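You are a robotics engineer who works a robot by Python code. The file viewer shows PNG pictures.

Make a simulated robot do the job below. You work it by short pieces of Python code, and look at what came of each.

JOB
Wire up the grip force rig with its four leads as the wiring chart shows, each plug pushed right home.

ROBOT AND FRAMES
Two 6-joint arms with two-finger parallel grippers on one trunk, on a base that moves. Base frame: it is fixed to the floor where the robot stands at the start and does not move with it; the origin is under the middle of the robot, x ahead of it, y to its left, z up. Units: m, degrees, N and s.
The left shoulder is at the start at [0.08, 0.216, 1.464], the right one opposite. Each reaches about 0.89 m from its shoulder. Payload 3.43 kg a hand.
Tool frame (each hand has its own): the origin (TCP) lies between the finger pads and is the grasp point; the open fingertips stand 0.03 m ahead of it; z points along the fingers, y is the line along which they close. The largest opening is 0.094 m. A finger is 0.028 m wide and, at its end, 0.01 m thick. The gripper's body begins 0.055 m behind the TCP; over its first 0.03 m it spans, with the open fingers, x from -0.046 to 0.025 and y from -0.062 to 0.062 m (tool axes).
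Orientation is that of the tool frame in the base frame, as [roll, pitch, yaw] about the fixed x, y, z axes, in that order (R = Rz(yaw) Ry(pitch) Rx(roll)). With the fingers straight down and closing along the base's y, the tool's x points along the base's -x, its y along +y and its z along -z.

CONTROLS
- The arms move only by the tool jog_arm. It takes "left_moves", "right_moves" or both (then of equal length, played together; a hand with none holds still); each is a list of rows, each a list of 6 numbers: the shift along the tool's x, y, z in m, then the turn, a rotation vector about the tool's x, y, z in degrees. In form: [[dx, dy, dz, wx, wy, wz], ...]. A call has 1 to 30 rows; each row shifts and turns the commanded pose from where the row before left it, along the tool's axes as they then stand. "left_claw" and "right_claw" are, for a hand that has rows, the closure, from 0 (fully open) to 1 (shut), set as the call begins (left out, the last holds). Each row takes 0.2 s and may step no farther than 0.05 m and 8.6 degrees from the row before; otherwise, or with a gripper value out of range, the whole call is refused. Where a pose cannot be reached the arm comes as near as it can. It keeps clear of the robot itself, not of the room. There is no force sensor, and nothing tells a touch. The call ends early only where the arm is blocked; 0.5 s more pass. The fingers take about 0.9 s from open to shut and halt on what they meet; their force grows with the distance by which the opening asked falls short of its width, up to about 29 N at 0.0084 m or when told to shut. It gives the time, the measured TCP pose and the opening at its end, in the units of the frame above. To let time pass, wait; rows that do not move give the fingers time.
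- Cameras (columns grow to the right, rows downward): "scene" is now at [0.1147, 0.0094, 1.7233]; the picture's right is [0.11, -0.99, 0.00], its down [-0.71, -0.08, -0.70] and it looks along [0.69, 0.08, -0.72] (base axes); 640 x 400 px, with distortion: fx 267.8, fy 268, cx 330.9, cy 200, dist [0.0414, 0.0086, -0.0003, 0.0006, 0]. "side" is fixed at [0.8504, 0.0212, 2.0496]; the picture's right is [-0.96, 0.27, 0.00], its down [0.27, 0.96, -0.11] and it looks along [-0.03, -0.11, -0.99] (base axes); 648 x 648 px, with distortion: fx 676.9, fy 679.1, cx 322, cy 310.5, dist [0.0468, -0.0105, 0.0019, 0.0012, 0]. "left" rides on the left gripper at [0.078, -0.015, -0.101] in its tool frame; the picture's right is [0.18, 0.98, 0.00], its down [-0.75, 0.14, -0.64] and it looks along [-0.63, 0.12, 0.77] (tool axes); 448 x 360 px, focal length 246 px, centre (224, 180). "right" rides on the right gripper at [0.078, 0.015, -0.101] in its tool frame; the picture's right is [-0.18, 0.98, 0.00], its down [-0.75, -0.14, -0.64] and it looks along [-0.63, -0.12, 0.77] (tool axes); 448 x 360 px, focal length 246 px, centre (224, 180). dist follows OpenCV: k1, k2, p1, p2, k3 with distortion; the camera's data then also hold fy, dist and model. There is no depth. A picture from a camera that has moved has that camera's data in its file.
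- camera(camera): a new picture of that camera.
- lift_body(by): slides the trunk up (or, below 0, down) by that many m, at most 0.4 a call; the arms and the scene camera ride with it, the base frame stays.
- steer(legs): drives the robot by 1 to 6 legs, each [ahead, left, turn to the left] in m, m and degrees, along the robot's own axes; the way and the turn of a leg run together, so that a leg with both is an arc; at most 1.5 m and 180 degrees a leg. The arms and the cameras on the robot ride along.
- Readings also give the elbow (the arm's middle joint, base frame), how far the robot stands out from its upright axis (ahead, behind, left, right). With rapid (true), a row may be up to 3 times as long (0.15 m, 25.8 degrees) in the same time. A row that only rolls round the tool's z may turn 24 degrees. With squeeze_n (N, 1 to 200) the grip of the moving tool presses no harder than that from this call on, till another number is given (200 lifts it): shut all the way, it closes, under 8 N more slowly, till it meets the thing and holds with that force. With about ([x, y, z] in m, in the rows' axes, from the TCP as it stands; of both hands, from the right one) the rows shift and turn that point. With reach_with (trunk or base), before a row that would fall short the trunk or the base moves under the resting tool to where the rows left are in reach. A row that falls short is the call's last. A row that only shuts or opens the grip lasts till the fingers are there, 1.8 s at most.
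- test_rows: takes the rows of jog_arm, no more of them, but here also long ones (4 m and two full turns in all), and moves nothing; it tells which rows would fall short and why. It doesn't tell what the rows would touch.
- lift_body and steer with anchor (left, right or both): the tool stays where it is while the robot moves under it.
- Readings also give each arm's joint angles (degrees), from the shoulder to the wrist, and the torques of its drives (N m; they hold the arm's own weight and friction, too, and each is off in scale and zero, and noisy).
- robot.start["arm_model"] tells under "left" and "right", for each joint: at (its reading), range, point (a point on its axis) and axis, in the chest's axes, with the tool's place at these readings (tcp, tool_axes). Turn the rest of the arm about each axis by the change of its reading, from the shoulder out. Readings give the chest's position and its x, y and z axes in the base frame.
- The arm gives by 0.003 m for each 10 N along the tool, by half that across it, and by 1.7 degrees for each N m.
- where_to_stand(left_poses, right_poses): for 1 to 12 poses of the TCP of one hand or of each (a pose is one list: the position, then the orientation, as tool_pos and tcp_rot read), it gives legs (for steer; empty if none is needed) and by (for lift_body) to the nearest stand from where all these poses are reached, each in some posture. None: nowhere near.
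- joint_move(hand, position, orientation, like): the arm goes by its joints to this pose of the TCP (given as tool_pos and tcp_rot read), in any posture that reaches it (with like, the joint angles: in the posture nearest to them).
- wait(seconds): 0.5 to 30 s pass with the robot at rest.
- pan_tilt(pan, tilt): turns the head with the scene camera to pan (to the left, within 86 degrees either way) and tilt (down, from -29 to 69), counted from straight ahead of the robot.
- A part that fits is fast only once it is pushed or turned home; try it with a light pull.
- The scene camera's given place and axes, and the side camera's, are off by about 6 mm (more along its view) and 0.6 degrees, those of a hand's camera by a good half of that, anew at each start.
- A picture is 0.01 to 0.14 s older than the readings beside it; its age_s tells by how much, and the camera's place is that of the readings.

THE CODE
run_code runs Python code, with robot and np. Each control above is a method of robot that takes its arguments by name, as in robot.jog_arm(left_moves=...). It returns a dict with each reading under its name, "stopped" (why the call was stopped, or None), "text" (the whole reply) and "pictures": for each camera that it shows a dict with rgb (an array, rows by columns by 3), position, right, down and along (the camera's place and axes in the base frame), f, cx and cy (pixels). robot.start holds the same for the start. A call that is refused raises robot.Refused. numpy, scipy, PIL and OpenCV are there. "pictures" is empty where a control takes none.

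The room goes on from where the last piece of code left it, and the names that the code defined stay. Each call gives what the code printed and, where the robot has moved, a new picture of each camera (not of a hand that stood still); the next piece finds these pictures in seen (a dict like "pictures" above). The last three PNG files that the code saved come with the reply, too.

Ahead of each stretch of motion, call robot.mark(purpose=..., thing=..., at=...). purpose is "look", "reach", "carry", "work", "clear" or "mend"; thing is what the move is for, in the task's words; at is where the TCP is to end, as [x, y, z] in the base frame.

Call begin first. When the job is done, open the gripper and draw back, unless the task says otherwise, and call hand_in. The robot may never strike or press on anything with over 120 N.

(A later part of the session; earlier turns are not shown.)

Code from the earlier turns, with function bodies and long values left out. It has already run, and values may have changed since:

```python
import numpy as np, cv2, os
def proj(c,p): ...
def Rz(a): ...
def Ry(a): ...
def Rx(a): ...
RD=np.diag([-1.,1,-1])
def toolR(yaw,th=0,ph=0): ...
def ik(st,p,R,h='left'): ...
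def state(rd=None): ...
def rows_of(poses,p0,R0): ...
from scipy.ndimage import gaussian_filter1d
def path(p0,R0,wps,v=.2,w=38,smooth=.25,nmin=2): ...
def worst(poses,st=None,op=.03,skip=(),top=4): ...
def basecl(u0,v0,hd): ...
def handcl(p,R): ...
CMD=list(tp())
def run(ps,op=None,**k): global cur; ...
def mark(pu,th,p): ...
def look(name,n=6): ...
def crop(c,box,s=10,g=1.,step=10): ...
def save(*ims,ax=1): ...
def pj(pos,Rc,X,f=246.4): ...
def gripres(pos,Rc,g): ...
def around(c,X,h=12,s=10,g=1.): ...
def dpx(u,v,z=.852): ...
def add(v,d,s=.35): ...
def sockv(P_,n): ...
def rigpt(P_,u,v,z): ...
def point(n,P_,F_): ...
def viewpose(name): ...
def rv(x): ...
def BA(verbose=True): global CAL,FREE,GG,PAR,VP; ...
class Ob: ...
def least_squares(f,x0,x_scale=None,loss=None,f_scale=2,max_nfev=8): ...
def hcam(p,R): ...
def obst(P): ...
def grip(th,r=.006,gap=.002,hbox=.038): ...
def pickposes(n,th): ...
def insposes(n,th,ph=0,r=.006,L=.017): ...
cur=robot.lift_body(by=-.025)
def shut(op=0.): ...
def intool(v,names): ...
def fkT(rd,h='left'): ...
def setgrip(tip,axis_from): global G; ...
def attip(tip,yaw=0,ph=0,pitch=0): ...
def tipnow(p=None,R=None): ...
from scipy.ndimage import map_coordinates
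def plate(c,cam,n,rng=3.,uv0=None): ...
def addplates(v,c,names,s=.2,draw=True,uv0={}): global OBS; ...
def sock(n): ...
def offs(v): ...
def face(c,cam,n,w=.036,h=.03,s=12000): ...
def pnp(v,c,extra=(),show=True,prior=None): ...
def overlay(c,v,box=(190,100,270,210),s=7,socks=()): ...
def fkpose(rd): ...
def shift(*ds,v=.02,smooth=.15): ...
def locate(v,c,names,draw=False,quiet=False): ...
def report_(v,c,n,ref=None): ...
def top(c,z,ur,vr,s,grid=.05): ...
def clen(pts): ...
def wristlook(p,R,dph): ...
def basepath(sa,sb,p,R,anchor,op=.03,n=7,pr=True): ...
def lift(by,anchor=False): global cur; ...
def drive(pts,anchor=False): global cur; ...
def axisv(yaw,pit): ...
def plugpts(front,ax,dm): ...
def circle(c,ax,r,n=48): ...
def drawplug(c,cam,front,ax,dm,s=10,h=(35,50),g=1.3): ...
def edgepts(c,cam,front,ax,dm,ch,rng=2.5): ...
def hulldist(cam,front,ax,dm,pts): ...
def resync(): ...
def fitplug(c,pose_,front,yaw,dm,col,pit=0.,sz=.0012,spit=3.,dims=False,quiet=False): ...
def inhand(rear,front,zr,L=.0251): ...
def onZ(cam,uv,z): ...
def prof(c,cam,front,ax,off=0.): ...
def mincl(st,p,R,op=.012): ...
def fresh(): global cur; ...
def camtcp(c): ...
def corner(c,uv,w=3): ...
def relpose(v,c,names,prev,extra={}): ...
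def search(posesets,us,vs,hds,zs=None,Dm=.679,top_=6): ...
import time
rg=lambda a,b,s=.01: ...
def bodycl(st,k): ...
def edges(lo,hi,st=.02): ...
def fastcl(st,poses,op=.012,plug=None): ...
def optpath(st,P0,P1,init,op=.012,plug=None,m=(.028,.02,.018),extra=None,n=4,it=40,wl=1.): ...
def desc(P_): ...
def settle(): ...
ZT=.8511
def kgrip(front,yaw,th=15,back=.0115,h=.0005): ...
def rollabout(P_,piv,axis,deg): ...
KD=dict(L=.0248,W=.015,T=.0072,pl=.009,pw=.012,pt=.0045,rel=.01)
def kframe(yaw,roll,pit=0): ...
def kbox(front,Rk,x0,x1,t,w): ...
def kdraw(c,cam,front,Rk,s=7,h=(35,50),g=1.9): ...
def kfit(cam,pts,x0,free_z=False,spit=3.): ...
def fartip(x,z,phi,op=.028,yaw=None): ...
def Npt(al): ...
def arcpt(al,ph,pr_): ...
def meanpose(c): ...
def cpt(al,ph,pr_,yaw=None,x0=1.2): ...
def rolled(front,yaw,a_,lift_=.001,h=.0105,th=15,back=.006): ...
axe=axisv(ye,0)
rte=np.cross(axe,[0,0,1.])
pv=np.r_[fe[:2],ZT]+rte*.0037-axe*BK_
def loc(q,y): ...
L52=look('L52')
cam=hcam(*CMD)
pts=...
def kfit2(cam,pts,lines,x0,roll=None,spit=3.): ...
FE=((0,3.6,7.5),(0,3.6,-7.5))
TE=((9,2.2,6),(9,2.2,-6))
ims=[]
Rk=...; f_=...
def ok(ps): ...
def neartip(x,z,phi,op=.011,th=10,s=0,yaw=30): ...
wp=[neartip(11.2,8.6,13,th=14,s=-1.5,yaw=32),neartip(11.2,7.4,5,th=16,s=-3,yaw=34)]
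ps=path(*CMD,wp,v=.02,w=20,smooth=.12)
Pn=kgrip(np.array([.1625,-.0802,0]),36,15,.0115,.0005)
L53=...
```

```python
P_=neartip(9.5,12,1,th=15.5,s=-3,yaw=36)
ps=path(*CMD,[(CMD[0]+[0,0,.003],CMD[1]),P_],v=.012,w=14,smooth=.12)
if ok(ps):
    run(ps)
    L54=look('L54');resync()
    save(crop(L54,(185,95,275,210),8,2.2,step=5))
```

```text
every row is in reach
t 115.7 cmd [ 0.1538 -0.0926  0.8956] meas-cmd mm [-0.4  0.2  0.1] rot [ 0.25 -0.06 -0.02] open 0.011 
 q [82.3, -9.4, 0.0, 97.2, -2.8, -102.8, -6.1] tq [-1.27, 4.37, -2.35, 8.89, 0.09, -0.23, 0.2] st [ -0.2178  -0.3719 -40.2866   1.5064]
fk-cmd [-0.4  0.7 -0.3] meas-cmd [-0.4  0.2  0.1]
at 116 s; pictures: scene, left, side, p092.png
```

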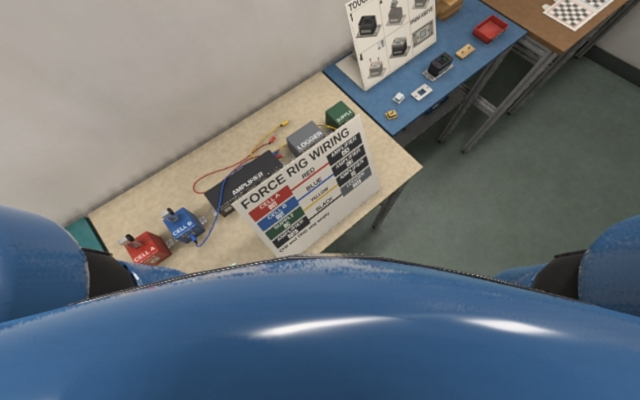

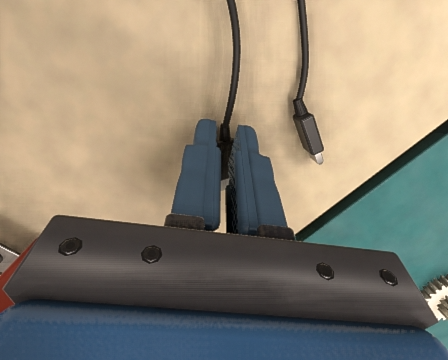

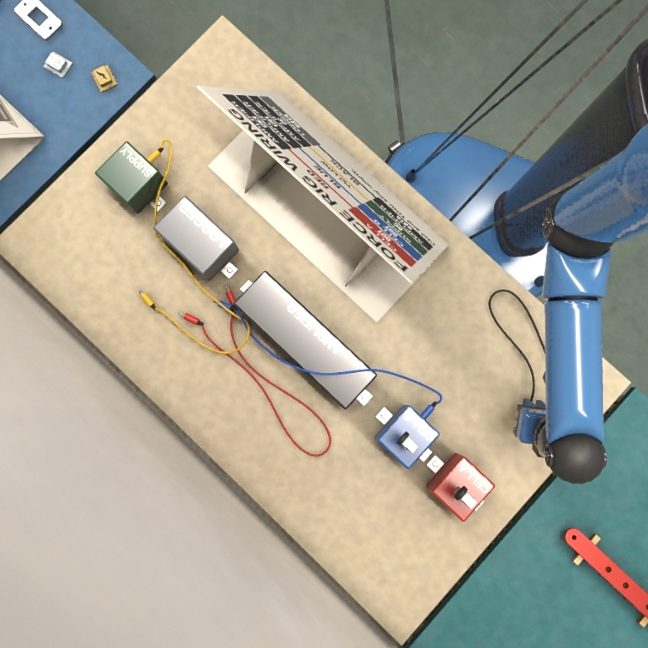

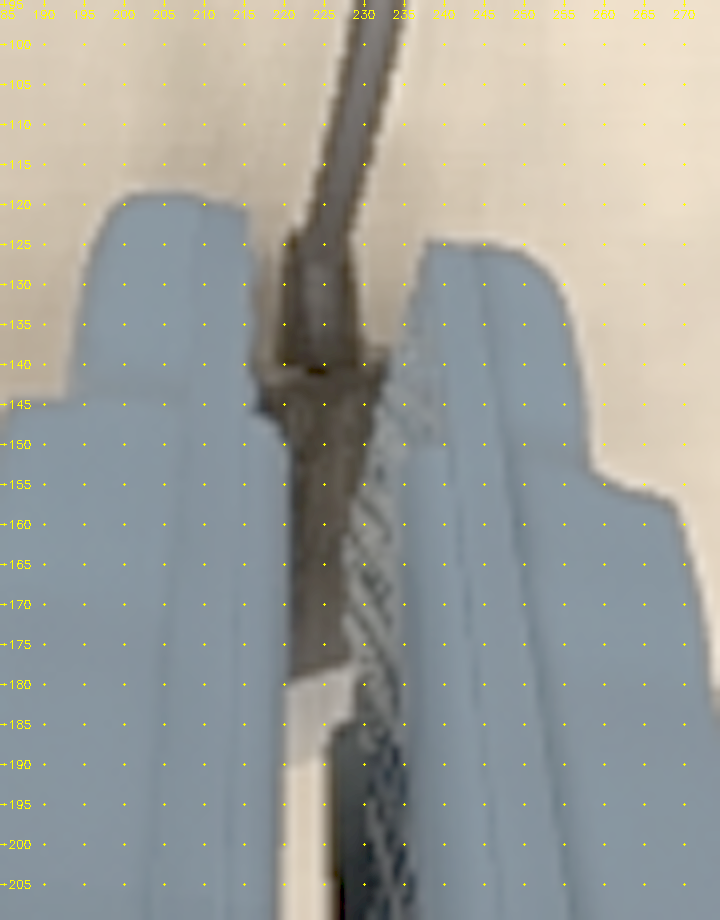

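```python
KD.update(W=.0158,T=.0078)
FE=((0,3.9,7.5),(0,3.9,-7.5));RE=((-24.8,3.9,7.5),(-24.8,3.9,-7.5));AXL=((-34.8,0,0),(0,0,0))
M3=np.stack([rte,axe,[0,0,1.]],1)
c53=hcam(*meanpose(L53));c54=hcam(*meanpose(L54))
fa,Ra,aa=kfit2(c53,[((-34.8,0,0),(228.8,121.3))],[(*FE,(221.5,175.9)),(*FE,(227.5,176.0)),(*AXL,(227.3,137)),(*RE,(218,140.5))],(.163,-.08,37,90),90)
fb,Rb_,ab=kfit2(c54,[((-34.8,0,0),(224.3,123.3))],[(*FE,(221.5,179.2)),(*FE,(227.5,177.6)),(*TE,(220.5,190.5)),(*TE,(225.5,189)),(*AXL,(224.4,139))],(.163,-.08,42,65))
for f_,R_ in((fa,Ra),(fb,Rb_)):
    print('pivot',((f_+R_@[-.011,-.0039,-.0079]-pv)@M3*1e3).round(1),'N',((f_+R_@[-.011,.0039,.0079]-pv)@M3*1e3).round(1))
print('Q',loc(meanpose(L53),.0055),loc(meanpose(L54),.0055),'F',loc(meanpose(L54),-.0055))
save(kdraw(L53,c53,fa,Ra,s=7,h=(26,46),g=2.3),kdraw(L54,c54,fb,Rb_,s=7,h=(26,46),g=2.3))
```

```text
front [ 0.1623 -0.0781  0.855 ] yaw roll pitch [42.2 90.   3.6] cost 5.6
front [ 0.1624 -0.0769  0.8588] yaw roll pitch [46.6 60.2 -0.8] cost 0.2
pivot [ 2.5 -5.9  0.7] N [17.8 -2.1  8.5]
pivot [ 5.3 -4.3  0.2] N [14.7 -1.7 14.8]
Q [ 9.9 -2.2  8.2] [ 8.8 -3.1 11.9] F [19.7 -1.9 11.7]
at 116 s; pictures: p093.png
```

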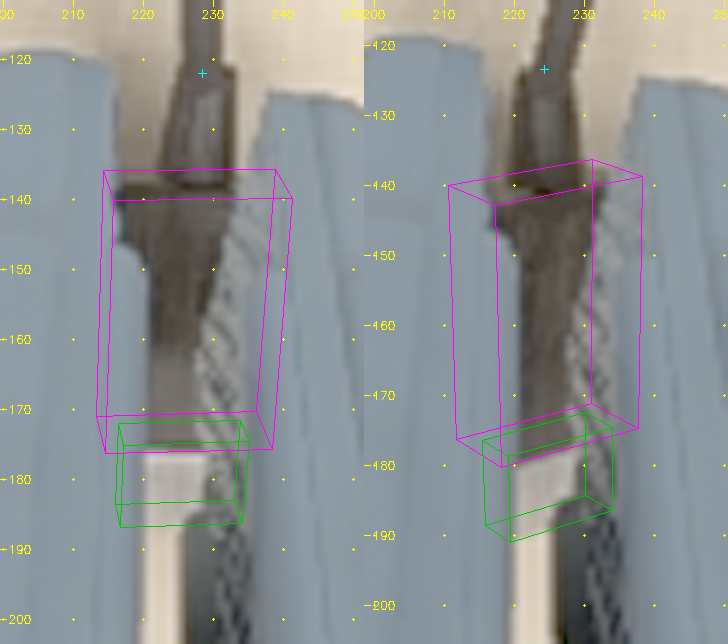

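```python
ye=42.5;axe=axisv(ye,0);rte=np.cross(axe,[0,0,1.]);M3=np.stack([rte,axe,[0,0,1.]],1);pv=np.array([.1623,-.0778,ZT])-rte*.0079-axe*.0115
def tipat(x,z,phi,y,th=15.5,s=0,yaw=None):
    "pose with the finger corner at tool y (m) placed at x (mm, to the far side), z (mm)"
    R=rv(axe*np.radians(phi))@Rz(ye if yaw is None else yaw)@Ry(th)@RD;return pv+rte*x/1e3+axe*s/1e3+[0,0,z/1e3]-R@[-.014,y,.03],R
print(loc(CMD,.0055))
p1=path(*CMD,[tipat(11.3,9,-1,.0055),tipat(11.5,7.3,-3,.0055)],v=.014,w=16,smooth=.12)
p3=path(*p1[-1],[tipat(11,7.3,0,0),tipat(5,7.4,3,0)],v=.025,w=16,smooth=.12)
print([round(bodycl(state(),ik(state(),*q)),3) for q in p1+p3])
if ok(p1+p3+[tipat(12.5,7.5,-17,-.00825)]):
    run(p1);L55=look('L55');shut(0);L56=look('L56');run(p3);L57=look('L57');resync()
    save(*[crop(c_,(195,95,260,200),7,2.2,step=5) for c_ in(L55,L56,L57)])
```

```text
[ 7.6  1.4 12. ]
[np.float64(0.103), np.float64(0.103), np.float64(0.103), np.float64(0.104), np.float64(0.104), np.float64(0.104), np.float64(0.104)]
every row is in reach
t 116.9 cmd [ 0.1548 -0.0947  0.8913] meas-cmd mm [-0.1  0.8  0.7] rot [ 0.21  0.08 -0.13] open 0.011 
 q [85.7, -9.2, 0.0, 96.4, 1.9, -102.6, -3.3] tq [-0.77, 4.03, -2.55, 9.13, 0.41, -0.26, 0.11] st [ -0.2179  -0.3721 -40.2866   1.5064]
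t 117.6 cmd [ 0.1548 -0.0947  0.8913] meas-cmd mm [-0.2  0.7  0.5] rot [ 0.21  0.08 -0.13] open 0.0 
 q [85.7, -9.3, 0.0, 96.4, 1.9, -102.6, -3.3] tq [-0.65, 5.04, -2.38, 9.06, 0.24, -0.35, 0.08] st [ -0.2177  -0.3718 -40.2866   1.5064]
t 118.6 cmd [ 0.149  -0.0884  0.8911] meas-cmd mm [0.4 1.  0.8] rot [ 0.05  0.07 -0.15] open 0.0 
 q [83.5, -9.1, 0.0, 96.2, -3.3, -102.5, -0.8] tq [0.79, 3.76, -2.33, 8.3, -0.32, -0.11, 0.16] st [ -0.2176  -0.3725 -40.2923   1.5064]
fk-cmd [-0.5  1.3  0.8] meas-cmd [0.4 1.  0.8]
at 119 s; pictures: scene, left, side, p094.png
```

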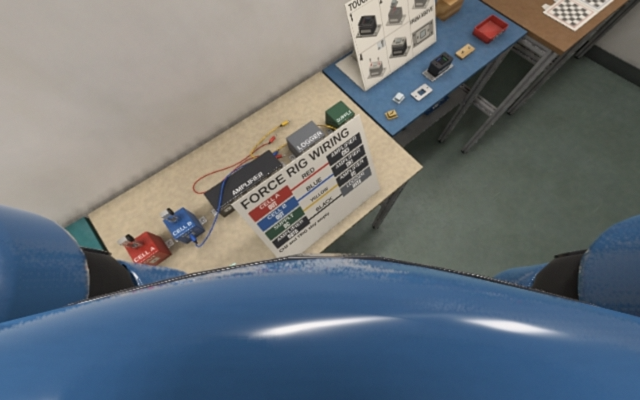

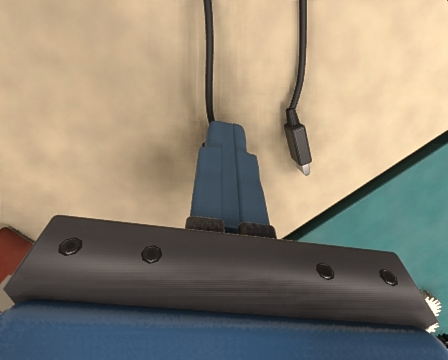

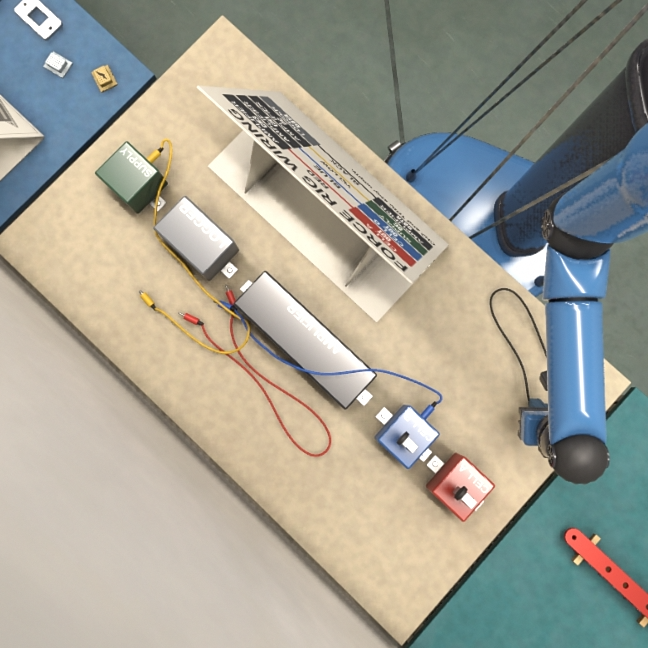

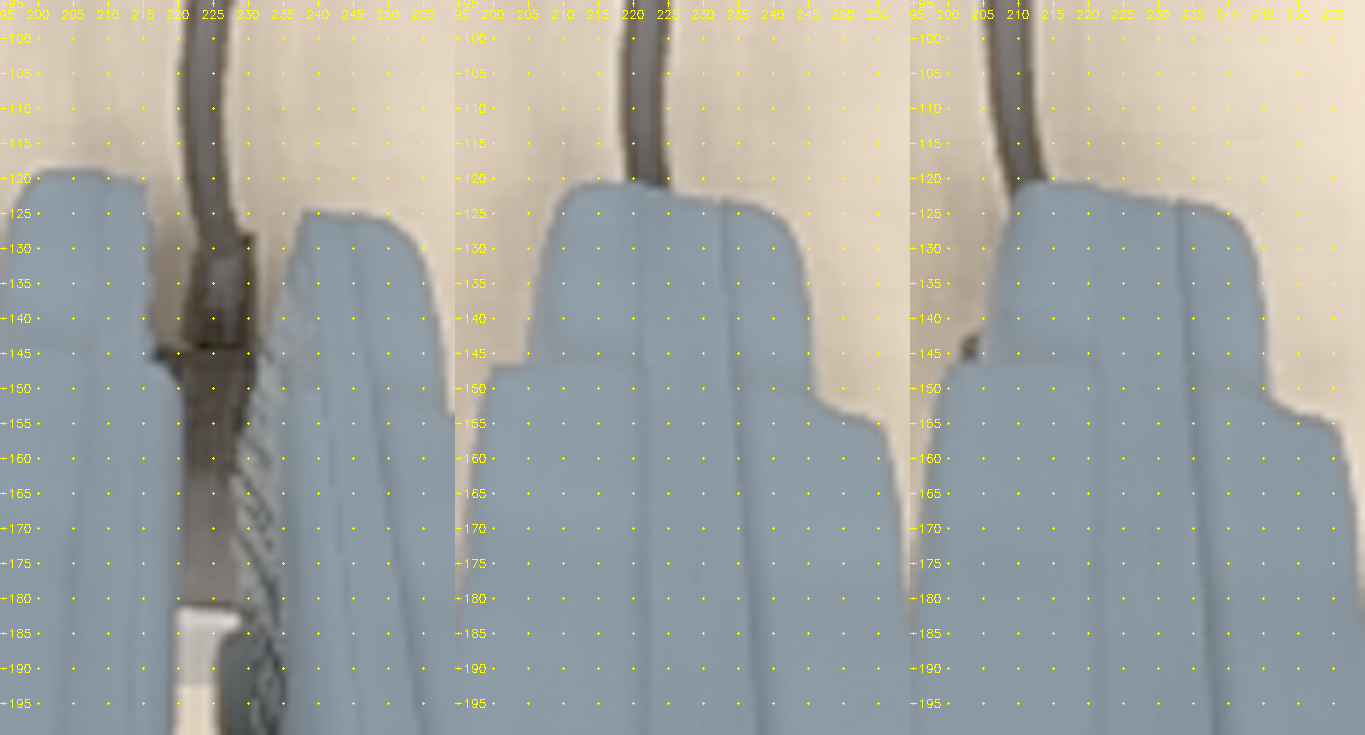

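```python
OPC=.0166
shut(OPC)
print(loc(CMD,-OPC/2))
p4=path(*CMD,[tipat(13.3,7.9,-6,-OPC/2,s=.5),tipat(13.5,8.7,-17,-OPC/2,s=2)],v=.02,w=22,smooth=.12)
worst(p4,op=OPC)
L58=look('L58')
if ok(p4):
    run(p4);L59=look('L59');resync()
    save(*[crop(c_,(190,95,265,205),7,2.2,step=5) for c_ in(L58,L59)])
```

```text
t 119.4 cmd [ 0.149  -0.0884  0.8911] meas-cmd mm [-1.   1.3  0.4] rot [ 0.18  0.07 -0.18] open 0.0166 
 q [83.5, -9.1, 0.0, 96.3, -3.4, -102.5, -0.8] tq [-1.19, 3.96, -1.94, 8.2, 0.38, -0.1, 0.1] st [ -0.2181  -0.3721 -40.281    1.5064]
[13.3  0.   7. ]
n 6 Dmax 0.527 qmin [  85.   -9.   92.   -2. -105.  -17.] qmax [  98.   -7.   96.   12. -102.   -2.]
   [('finger', 'table', 0.0006, 5), ('body', 'table', 0.0672, 5), ('block', 'table', 0.0758, 5), ('body', 'box', 0.08, 0)]
every row is in reach
t 120.9 cmd [ 0.1432 -0.0792  0.8886] meas-cmd mm [-1.1  0.9 -0.1] rot [ 0.21 -0.1   0.01] open 0.0168 
 q [98.6, -6.9, 0.0, 91.9, 11.8, -104.4, -17.2] tq [-1.04, 5.74, -2.3, 9.75, 0.47, -0.33, 0.2] st [ -0.2177  -0.3717 -40.2866   1.5064]
fk-cmd [-1.9  1.  -0.6] meas-cmd [-1.1  0.9 -0.1]
at 121 s; pictures: scene, left, side, p095.png
```

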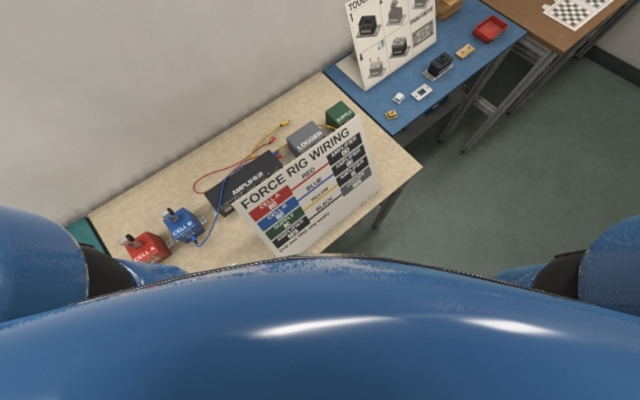

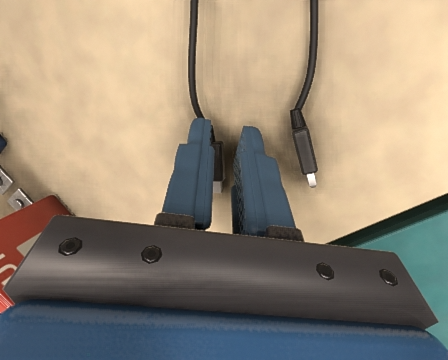

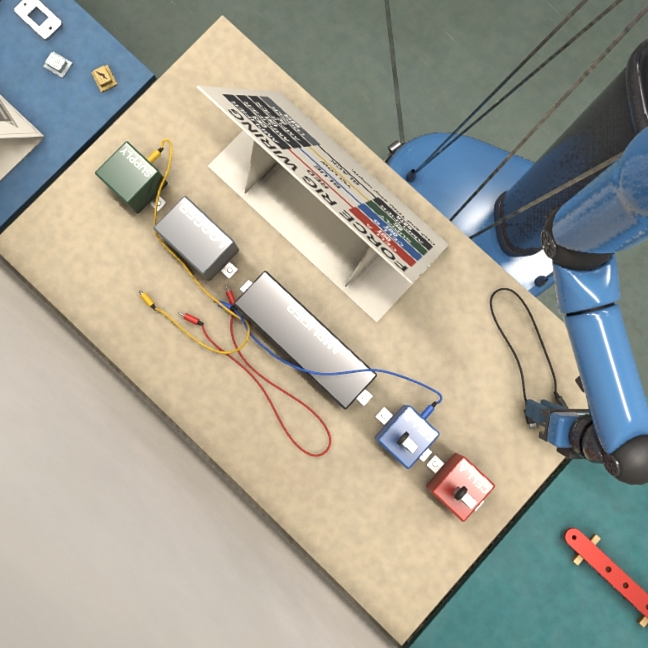

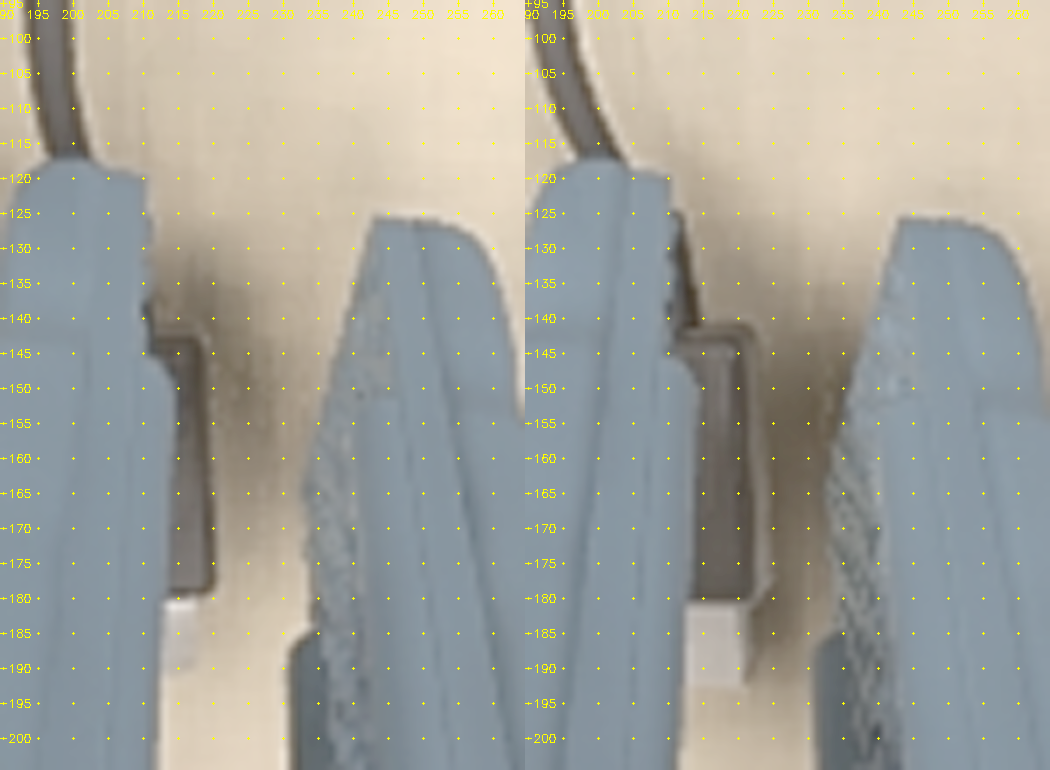

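```python
c59=hcam(*meanpose(L59));NB=((0,3.9,-7.5),(-24.8,3.9,-7.5));BB=((0,-3.9,-7.9),(-24.8,-3.9,-7.9))
fb,Rb_,ab=kfit2(c59,[((0,3.9,-7.6),(222.3,180.6)),((-24.8,3.9,-7.6),(220.2,142.9)),((9,2.2,-6),(221.2,192.5))],[(*FE,(215,180.7)),(*BB,(224.8,172)),(*BB,(222.8,143))],(.163,-.08,54,88))
print('pivot',((fb+Rb_@[-.011,-.0039,-.0079]-pv)@M3*1e3).round(1),'N',((fb+Rb_@[-.011,.0039,.0079]-pv)@M3*1e3).round(1),'F',loc(meanpose(L59),-OPC/2),'Fcmd',loc(CMD,-OPC/2),'Q',loc(meanpose(L59),OPC/2))
save(kdraw(L59,c59,fb,Rb_,s=8,h=(30,46),g=2.3))
```

```text
front [ 0.1637 -0.0743  0.8555] yaw roll pitch [56.1 86.2 -0.1] cost 0.6
pivot [1.4 2.4 0. ] N [16.3  6.   8.8] F [11.8  1.6  8.3] Fcmd [13.5  2.   8.7] Q [-4.1  1.6  3.5]
at 121 s; pictures: p096.png
```

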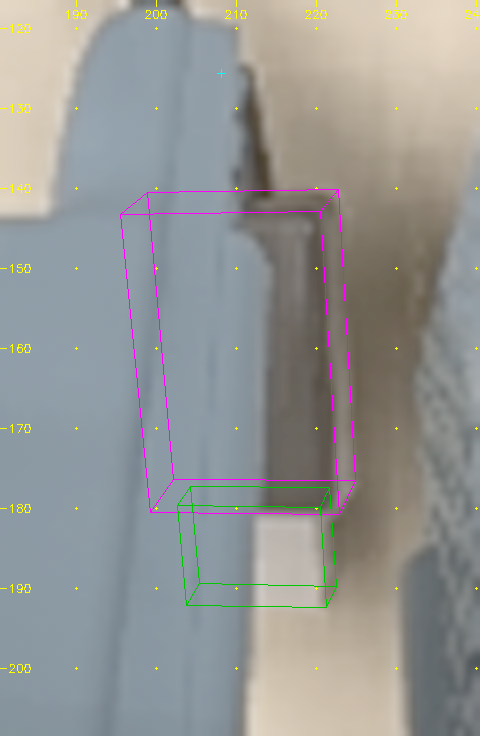

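```python
CMD[0]=CMD[0]+[-.0013,.001,-.0003]
ye=56;axe=axisv(ye,0);rte=np.cross(axe,[0,0,1.]);M3=np.stack([rte,axe,[0,0,1.]],1);pv=np.r_[fb[:2],ZT]-rte*.0079-axe*.0115
print(loc(CMD,-OPC/2))
p5=path(*CMD,[tipat(10.8,8.7,-16.5,-OPC/2,s=-.3,yaw=55),tipat(17.2,8.7,-16.5,-OPC/2,s=0,yaw=55)],v=.011,w=18,smooth=.12)
worst(p5,op=OPC)
if ok(p5):
    run(p5);L60=look('L60');resync()
    save(crop(L60,(190,95,265,205),8,2.2,step=5))
```

```text
[10.3 -2.6  8.4]
n 8 Dmax 0.526 qmin [  99.   -9.   92.   12. -104.  -16.] qmax [ 101.   -7.   94.   15. -102.   -6.]
   [('finger', 'table', 0.0004, 0), ('body', 'table', 0.067, 0), ('block', 'table', 0.0757, 0), ('body', 'box', 0.095, 7)]
every row is in reach
t 122.9 cmd [ 0.1476 -0.0838  0.8887] meas-cmd mm [1.7 0.5 0.1] rot [ 0.24 -0.12  0.04] open 0.0168 
 q [99.1, -9.0, 0.0, 94.2, 14.9, -101.4, -5.4] tq [-0.53, 5.08, -2.75, 8.92, 0.58, -0.31, 0.11] st [ -0.2176  -0.3719 -40.2866   1.5064]
fk-cmd [ 0.5 -0.5 -0.1] meas-cmd [1.7 0.5 0.1]
at 123 s; pictures: scene, left, side, p097.png
```

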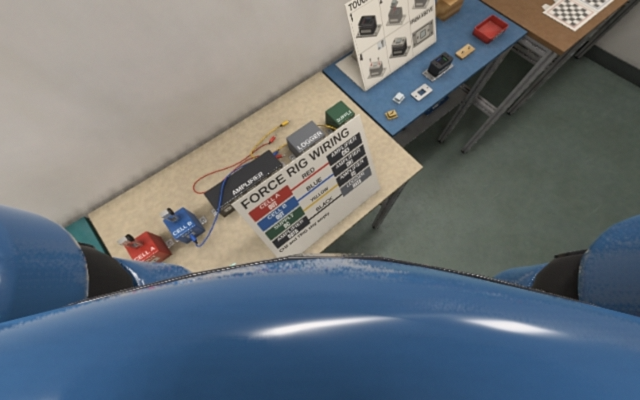

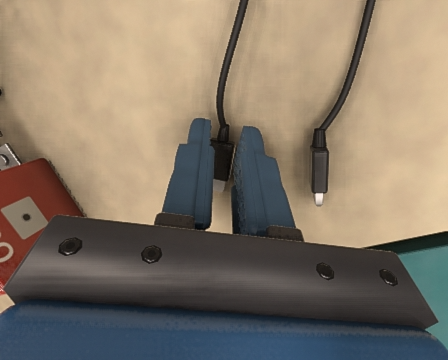

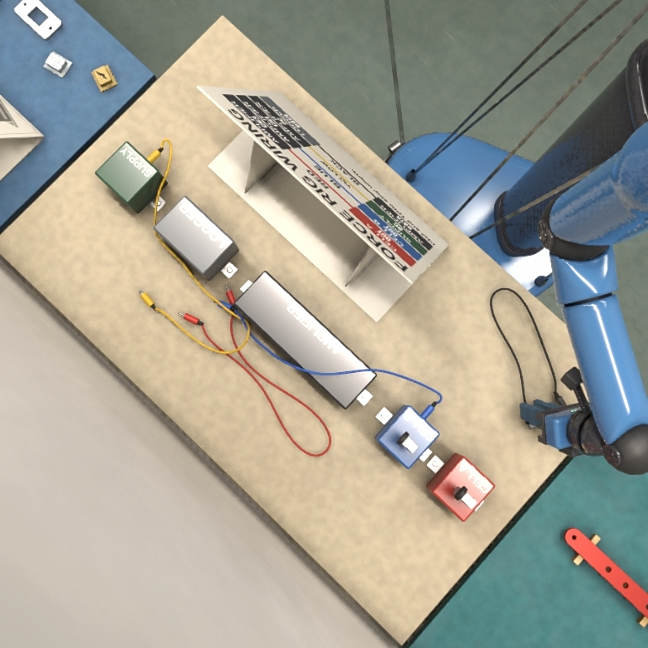

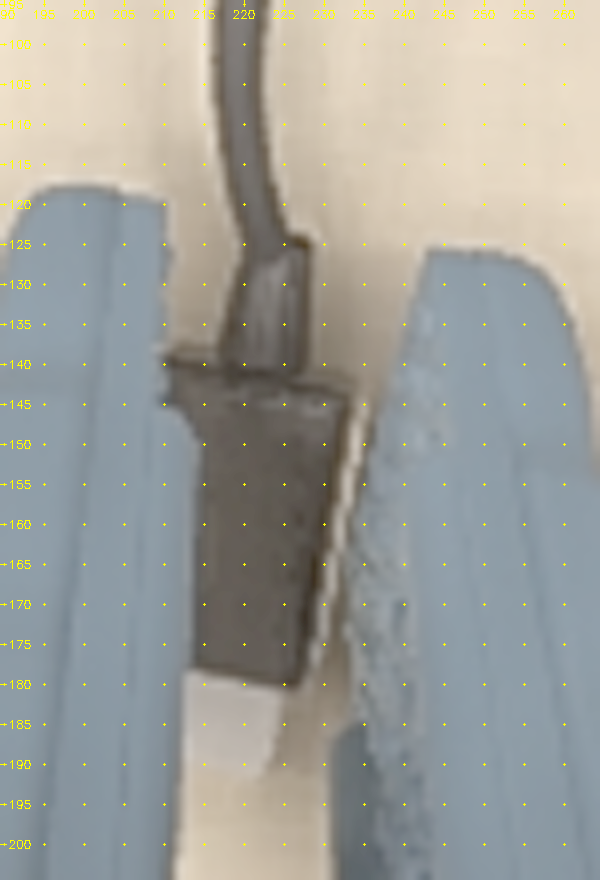

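```python
m60=meanpose(L60);c60=hcam(*m60)
fb,Rb_,ab=kfit2(c60,[((0,3.9,-7.6),(227.2,180.4)),((-24.8,3.9,-7.6),(233.4,144)),((9,2.2,-6),(222.7,191.8)),((-34.8,0,0),(224.3,123.7))],[(*FE,(214.5,178.2)),(*RE,(213,140.8))],(.163,-.08,54,85))
for n_,q in(('pivot',[-.011,-.0039,-.0079]),('neartop',[-.011,.0039,-.0079]),('N',[-.011,.0039,.0079]),('farbot',[-.011,-.0039,.0079])):
    X_=fb+Rb_@q;print(n_,((X_-pv)@M3*1e3).round(1),'tool',(m60[1].T@(X_-m60[0])*1e3).round(1))
print('F',loc(m60,-.0084),'Q',loc(m60,.0084))
save(kdraw(L60,c60,fb,Rb_,s=8,h=(30,46),g=2.3))
```

```text
front [ 0.1659 -0.0754  0.8561] yaw roll pitch [56.2 81.7  0.9] cost 3.7
pivot [3.1 0.7 0.2] tool [-14.7   8.5  33.9]
neartop [2.  0.8 7.9] tool [-12.8   7.4  26.4]
N [17.6  0.9 10.1] tool [-13.8  -8.3  28.5]
farbot [18.7  0.8  2.4] tool [-15.7  -7.2  36. ]
F [18.2  0.8  8.7] Q [2.1 1.1 4. ]
at 123 s; pictures: p098.png
```

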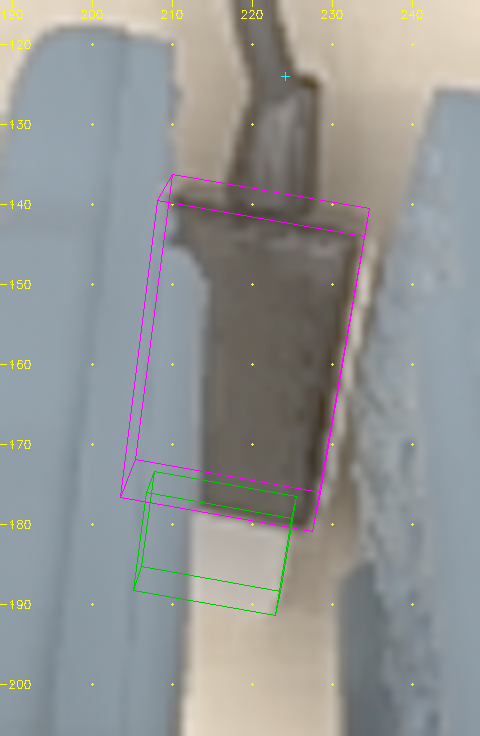

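```python
print(loc(CMD,.0083))
q0=loc(CMD,.0083)
p6=path(*CMD,[tipat(q0[0]+.9,4.2,-12,.0083,s=0,yaw=55.5),tipat(q0[0]+.9,3.2,-4,.0083,s=0,yaw=56),tipat(q0[0]+.6,.9,0,.0083,th=15,s=0,yaw=56)],v=.012,w=18,smooth=.12)
worst(p6,op=OPC)
if ok(p6):
    run(p6);L61=look('L61');resync()
    save(crop(L61,(190,95,265,205),8,2.2,step=5))
```

```text
[1.3 0.3 4. ]
n 7 Dmax 0.517 qmin [  87.   -9.   94.    3. -101.   -4.] qmax [  99.   -9.   95.   14. -101.   10.]
   [('finger', 'table', 0.0009, 6), ('body', 'table', 0.0694, 0), ('body', 'box', 0.072, 6), ('block', 'table', 0.0771, 0)]
every row is in reach
t 125.0 cmd [ 0.1559 -0.0899  0.8846] meas-cmd mm [ 1.5  0.5 -1.5] rot [0.11 0.16 0.15] open 0.0177 
 q [86.6, -8.7, 0.0, 94.6, 2.4, -100.5, 10.0] tq [-0.66, 4.2, -2.48, 9.86, 0.12, -0.33, 0.15] st [ -0.2175  -0.3717 -40.2866   1.5063]
fk-cmd [ 0.3  0.8 -0.4] meas-cmd [ 1.5  0.5 -1.5]
at 125 s; pictures: scene, left, side, p099.png
```

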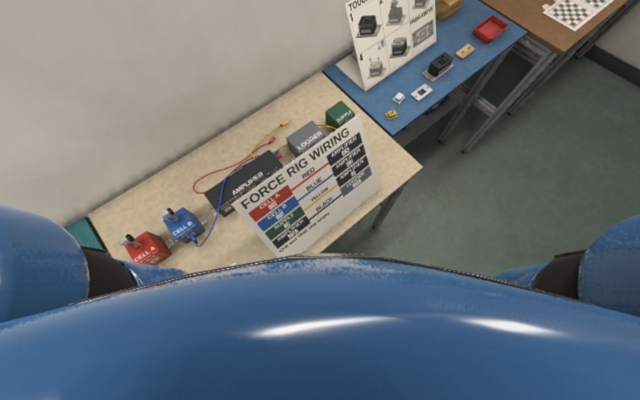

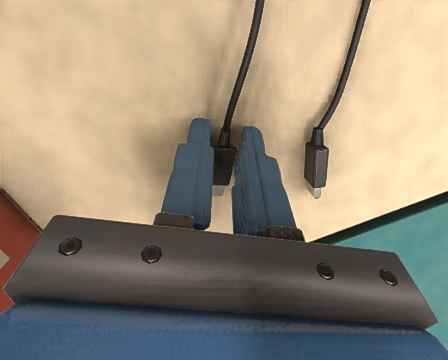

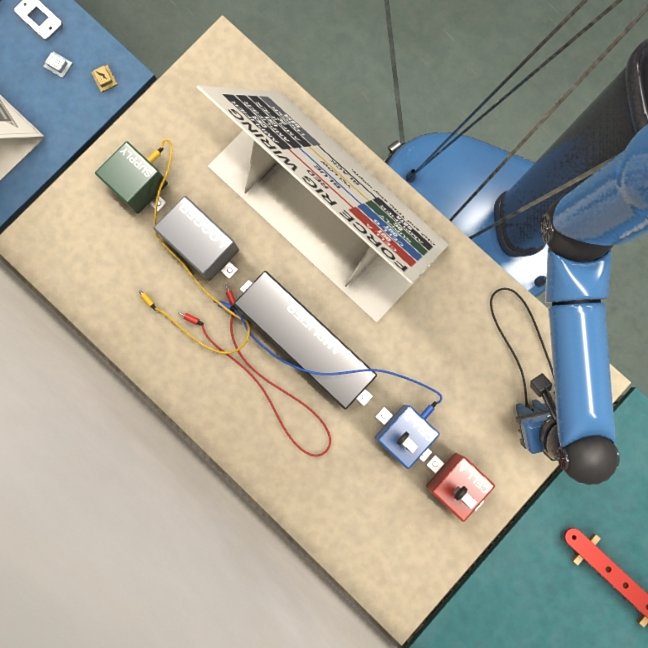

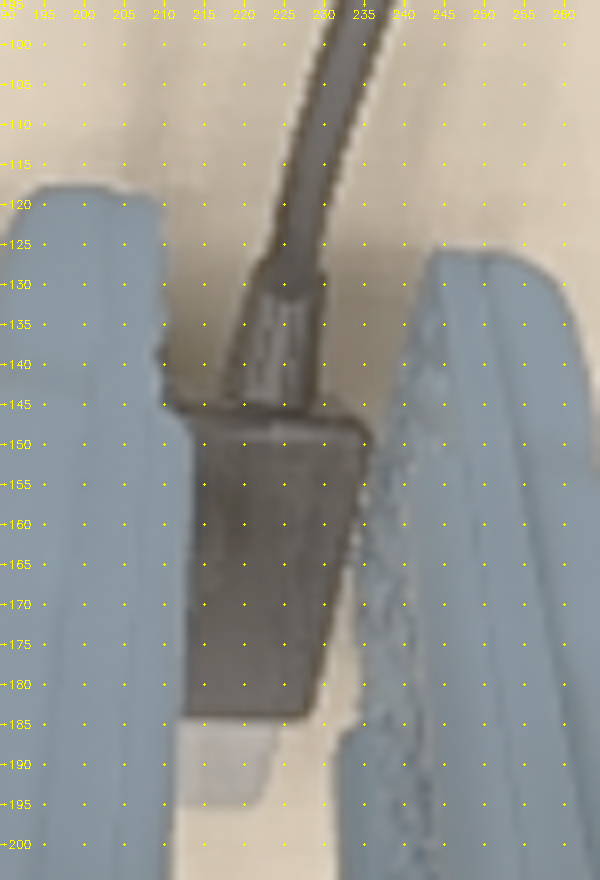

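```python
shut(0)
L62=look('L62');resync()
save(crop(L61,(190,95,265,205),8,2.2,step=5),crop(L62,(190,95,265,205),8,2.2,step=5))
```

```text
t 125.8 cmd [ 0.1559 -0.0899  0.8846] meas-cmd mm [ 1.6  0.  -1.2] rot [0.11 0.16 0.15] open 0.0173 
 q [86.5, -8.7, 0.0, 94.6, 2.4, -100.6, 10.1] tq [-0.93, 5.1, -2.11, 9.48, 0.26, -0.27, 0.13] st [ -0.2176  -0.3718 -40.2866   1.5064]
fk-cmd [ 0.3  0.2 -0.3] meas-cmd [ 1.6  0.  -1.2]
at 126 s; pictures: scene, side, p100.png
```

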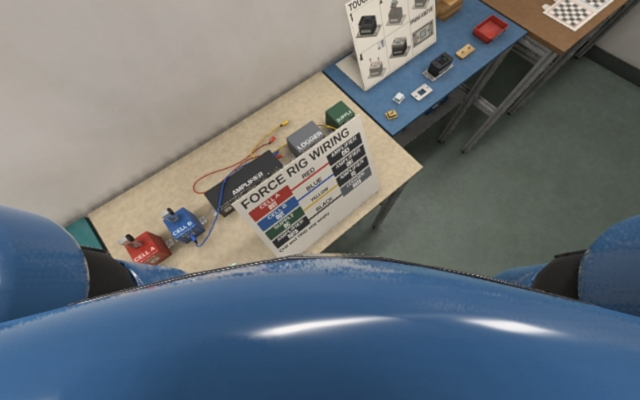

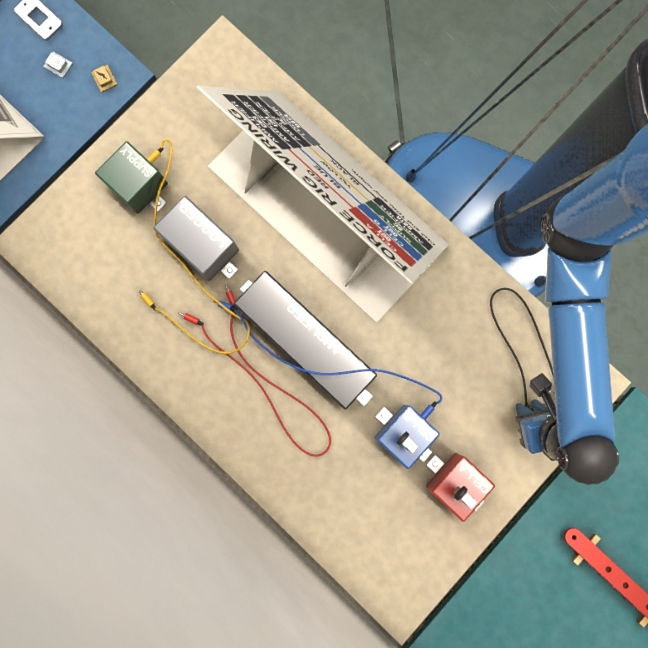

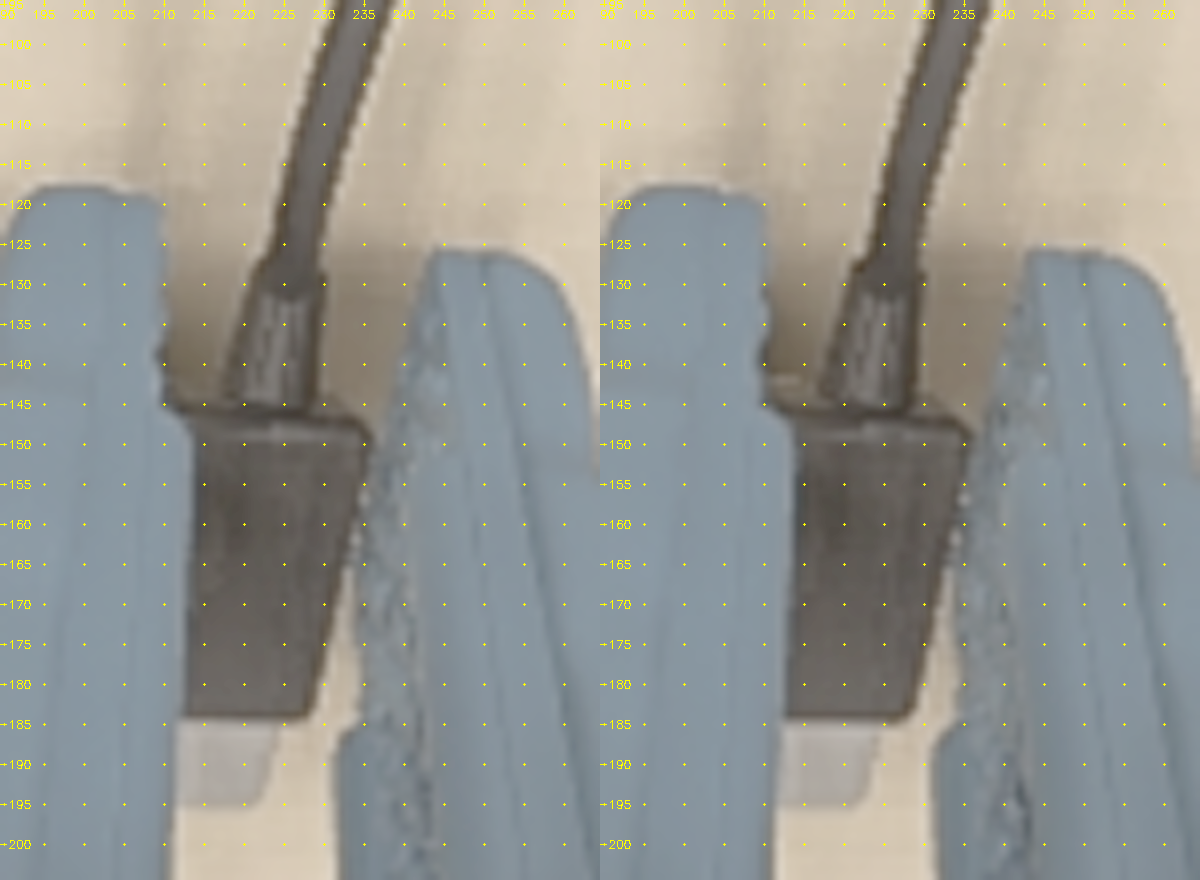

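```python
def edge(c,a,b,n=9,rng=2.,sign=0,ch=(1,1,1)):
    "sub-pixel points of an edge near the segment a-b"
    g=c['rgb'].astype(float)@np.array(ch,float)/3;a=np.array(a,float);b=np.array(b,float);d=(b-a)/np.linalg.norm(b-a);nn=np.array([-d[1],d[0]]);out=[]
    for t in np.linspace(0,1,n):
        s_=np.arange(-rng,rng+.01,.05);xy=a+(b-a)*t+s_[:,None]*nn;pr=map_coordinates(g,[xy[:,1],xy[:,0]],order=3);gr=np.gradient(pr);gr=np.abs(gr) if not sign else np.clip(sign*gr,0,None)
        k=gaussian_filter1d(gr,6).argmax();w=gr**2*(np.abs(s_-s_[k])<1.);out.append(a+(b-a)*t+nn*(w@s_/w.sum()))
    return np.array(out)
eF=edge(L62,(214,184.3),(226,184.5),sign=1);eT=edge(L62,(213,195.5),(220,195.6),sign=1);eN=edge(L62,(230.8,173),(228.8,182),sign=-1);eTN=edge(L62,(224.3,186.5),(222.8,193),sign=-1)
for n_,e_ in(('F',eF),('T',eT),('N',eN),('TN',eTN)): print(n_,e_.round(2).tolist())
print('slopes',np.degrees(np.arctan(np.polyfit(*eF.T,1)[0])),np.degrees(np.arctan(np.polyfit(*eT.T,1)[0])))
m62=meanpose(L62);m62=((m62[0]+CMD[0])/2,m62[1]);c62=hcam(*m62)
TN=((0,2.2,-6),(9,2.2,-6))
lines=[(*FE,q) for q in eF[::2]]+[(*TE,q) for q in eT[::2]]+[((0,3.9,-7.7),(-24.8,3.9,-7.7),q) for q in eN[::4]]+[(*TN,q) for q in eTN[::4]]
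fb,Rb_,ab=kfit2(c62,[((-24.8,3.9,-7.7),(236,148.6)),((-34.8,0,0),(226,127.5))],lines+[(*RE,(216,146.8)),(*AXL,(223.4,144))],(.166,-.076,56,72),spit=5)
print('in tool front',(m62[1].T@(fb-m62[0])*1e3).round(1),'axes',(m62[1].T@Rb_).round(3))
save(kdraw(L62,c62,fb,Rb_,s=9,h=(30,46),g=2.3))
```

```text
F [[213.99, 184.79], [215.49, 184.79], [216.99, 184.81], [218.49, 184.85], [219.99, 184.92], [221.49, 184.99], [222.99, 185.03], [224.49, 185.05], [225.99, 185.35]]
T [[213.0, 195.73], [213.87, 195.73], [214.75, 195.67], [215.62, 195.74], [216.5, 195.75], [217.37, 195.69], [218.25, 195.68], [219.12, 195.68], [220.0, 195.74]]
N [[231.41, 173.14], [231.25, 174.28], [230.73, 175.35], [230.43, 176.46], [230.38, 177.63], [230.22, 178.77], [229.84, 179.87], [229.48, 180.97], [229.39, 182.13]]
TN [[224.7, 186.59], [224.53, 187.41], [224.51, 188.26], [224.46, 189.11], [223.67, 189.78], [223.49, 190.59], [223.5, 191.45], [223.42, 192.29], [223.3, 193.12]]
slopes 2.2758820797567734 -0.14087189919308427
front [ 0.1663 -0.0752  0.8568] yaw roll pitch [55.4 76.7  1.2] cost 11.5
in tool front [-24.2  -0.1  21.9] axes [[-0.971  0.229  0.068]
 [-0.013  0.233 -0.972]
 [-0.239 -0.945 -0.223]]
at 126 s; pictures: p101.png
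```

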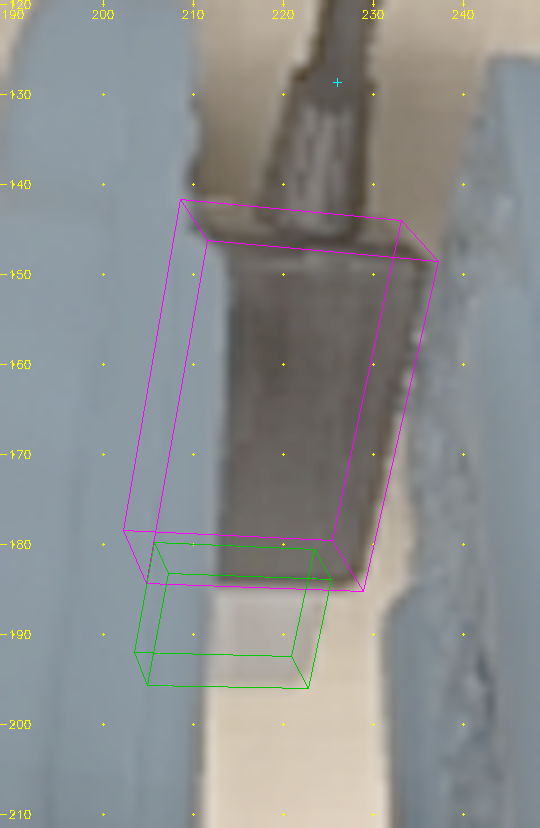

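```python
def setk(front_tool,th,gam):
    "flat plug in the hand: body front in tool axes, lean th, roll gam (far side up)"
    global G
    Rg=(Ry(th)@RD).T@Rx(-gam);G=(np.array(front_tool)+Rg[:,0]*.009,Rg)
setk((-.0241,0,.0218),15,13.3);print(G, desc(attip(sock('DATA'))))
print('check',(m62[1]@G[1]).round(3),Rb_.round(3))
X=sock('DATA')
Pz=[attip(X+[d,0,0]) for d in(.011,-.006)];print([handcl(*q) for q in Pz])
for hd in(-30,-35,-40,-45):
    for o_ in search(Pz,rg(-.30,-.16,.005),rg(-.38,-.22,.005),(hd,),(1.505,),top_=4): print(o_,round(ik((o_[1],o_[2],hd,1.505),*Pz[0])['D'],4),np.round(basecl(*o_[1:4]),3))
```

```text
(array([-0.0328,  0.    ,  0.0195]), array([[-0.9659, -0.0595,  0.2519],
       [ 0.    ,  0.9732,  0.23  ],
       [-0.2588,  0.2222, -0.94  ]])) ([0.265, -0.565, 0.917], 'yaw -0 th 15 ph -13')
check [[ 0.557 -0.809 -0.188]
 [ 0.83   0.543  0.126]
 [-0.    -0.227  0.974]] [[ 0.568 -0.177  0.804]
 [ 0.823  0.147 -0.549]
 [-0.021  0.973  0.23 ]]
[(0.0293, 'block', 'box'), (0.0293, 'block', 'box')]
(0.0185, -0.19, -0.325, -30, 1.505) 0.6787 [0.034 0.067 0.042]
(0.018, -0.18, -0.32, -30, 1.505) 0.6769 [0.027 0.057 0.032]
(0.0168, -0.195, -0.33, -30, 1.505) 0.678 [0.04  0.072 0.047]
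(0.0162, -0.185, -0.325, -30, 1.505) 0.6762 [0.033 0.062 0.037]
(0.0185, -0.195, -0.305, -35, 1.505) 0.6777 [0.028 0.07  0.043]
(0.0174, -0.21, -0.315, -35, 1.505) 0.6789 [0.042 0.085 0.058]
(0.0167, -0.2, -0.31, -35, 1.505) 0.677 [0.034 0.075 0.048]
(0.0165, -0.19, -0.305, -35, 1.505) 0.6752 [0.026 0.065 0.038]
(0.0188, -0.21, -0.29, -40, 1.505) 0.6786 [0.03  0.083 0.056]
(0.0171, -0.215, -0.295, -40, 1.505) 0.6779 [0.036 0.088 0.061]
(0.0166, -0.205, -0.29, -40, 1.505) 0.6761 [0.028 0.078 0.051]
(0.0155, -0.22, -0.3, -40, 1.505) 0.6773 [0.043 0.093 0.066]
(0.0169, -0.22, -0.275, -45, 1.505) 0.6772 [0.03  0.093 0.064]
(0.016, -0.235, -0.285, -45, 1.505) 0.6786 [0.046 0.108 0.079]
(0.0152, -0.225, -0.28, -45, 1.505) 0.6765 [0.037 0.098 0.069]
(0.0148, -0.215, -0.275, -45, 1.505) 0.6747 [0.028 0.088 0.059]
at 126 s; pictures: none, as the robot has not moved
```

```python
S2=(-.212,-.293,-40,1.505);s1=state()
KP=np.array([G[0]-G[1][:,0]*d for d in(0,.02,.045)])
Pend=attip(X+[-.009,0,.002])
def tailcost(S):
    c=0
    for p,R in S:
        t=p+R@KP[2];lim=np.interp(t[1],[-.45,-.36,-.28,0],[.30,.25,.205,.19]);c+=200*max(0,t[0]-lim)**2+ 30*max(0,t[2]-1.02)**2
    return c
PM=attip((.255,-.36,1.0),25,8,-6)
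for st in(s1,S2): print([np.round(x,3) for x in fastcl(st,[PM],.018,KP)])
P0u=(CMD[0]+[0,-.004,.03],CMD[1])
WA=optpath(s1,P0u,PM,[attip((.21,-.2,.95),42,10,-2)],op=.018,plug=KP,extra=tailcost,it=20)
init=[attip((.30,-.47,1.04),15,5,-10),attip((.31,-.55,1.0),5,-8,-2),attip((.285,-.555,.945),0,-8,0)]
t0=time.time();WB=optpath(S2,PM,Pend,init,op=.018,plug=KP,extra=tailcost,it=45,m=(.022,.018,.012));print(time.time()-t0)
for w in WA+[PM]+WB+[Pend]: print(desc(w),tipnow(*w).round(3))
```

```text
[array([0.049]), array([0.008]), array([0.064]), array([0.416]), array([[  17.668,   -5.966,  117.801,    4.005, -121.632,   51.225]]), array([0.125])]
[array([0.062]), array([0.008]), array([0.064]), array([0.442]), array([[   4.624,   -0.539,  112.345,    6.382, -120.525,   64.998]]), array([0.13])]
cost 0.6327 arm 0.049 hand 0.001 finger 0.017 D 0.497 q6 -122 body 0.091
cost 0.5617 arm 0.015 hand 0.008 finger 0.010 D 0.667 q6 -121 body 0.130
17.554600477218628
([0.217, -0.211, 0.904], 'yaw 42 th 17 ph 7') [ 0.238 -0.197  0.876]
([0.23, -0.375, 1.024], 'yaw 26 th 9 ph -5') [ 0.255 -0.36   1.   ]
([0.267, -0.453, 1.022], 'yaw 33 th 23 ph 22') [ 0.292 -0.451  0.993]
([0.278, -0.507, 0.998], 'yaw 22 th 35 ph 10') [ 0.295 -0.506  0.964]
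([0.263, -0.544, 0.965], 'yaw 8 th 36 ph -5') [ 0.278 -0.539  0.93 ]
([0.256, -0.565, 0.919], 'yaw -0 th 15 ph -13') [ 0.282 -0.559  0.892]
at 126 s; pictures: none, as the robot has not moved
```

```python
mk=lambda p,y,th,ph:(np.array(p,float),toolR(y,th,ph))
def tailcost(S):
    c=0
    for p,R in S:
        t=p+R@KP[2];lim=np.interp(t[1],[-.45,-.36,-.28,0],[.32,.265,.225,.20]);c+=100*max(0,t[0]-lim)**2+ 20*max(0,t[2]-1.02)**2
    return c
PM=mk((.268,-.335,1.01),40,0,6)
for st in(s1,S2): print([np.round(x,3) for x in fastcl(st,[PM],.018,KP)])
WA=optpath(s1,P0u,PM,[mk((.215,-.2,.975),48,8,3)],op=.018,plug=KP,extra=tailcost,it=20)
init=[mk((.30,-.47,1.05),25,-4,0),mk((.305,-.56,1.02),8,8,-14),mk((.265,-.57,.965),0,17,-19)]
t0=time.time();WB=optpath(S2,PM,Pend,init,op=.018,plug=KP,extra=tailcost,it=45,m=(.022,.02,.014));print(time.time()-t0)
for w in WA+[PM]+WB+[Pend]: print(desc(w),tipnow(*w).round(3),(w[0]+w[1]@KP[2]).round(3))
```

```text
[array([0.075]), array([-0.001]), array([0.053]), array([0.404]), array([[  27.886,  -11.176,  120.503,    3.778, -104.536,   53.502]]), array([0.11])]
[array([0.089]), array([-0.001]), array([0.053]), array([0.419]), array([[  12.375,   -7.483,  117.329,    2.353, -104.284,   68.316]]), array([0.123])]
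cost 0.1050 arm 0.075 hand -0.001 finger 0.034 D 0.490 q6 -110 body 0.091
cost 0.1598 arm 0.015 hand -0.001 finger 0.011 D 0.667 q6 -110 body 0.123
19.006755352020264
([0.216, -0.214, 0.937], 'yaw 47 th 18 ph 2') [ 0.234 -0.196  0.908] [ 0.204 -0.229  0.91 ]
([0.268, -0.335, 1.01], 'yaw 40 th 0 ph 6') [ 0.294 -0.315  0.991] [ 0.262 -0.344  0.979]
([0.287, -0.435, 0.987], 'yaw 33 th 13 ph 1') [ 0.311 -0.421  0.961] [ 0.273 -0.445  0.959]
([0.291, -0.517, 0.981], 'yaw 22 th 26 ph -9') [ 0.309 -0.504  0.949] [ 0.268 -0.522  0.957]
([0.255, -0.554, 0.966], 'yaw 9 th 28 ph -15') [ 0.274 -0.542  0.935] [ 0.231 -0.552  0.944]
([0.256, -0.565, 0.919], 'yaw -0 th 15 ph -13') [ 0.282 -0.559  0.892] [ 0.237 -0.559  0.892]
at 126 s; pictures: none, as the robot has not moved
```

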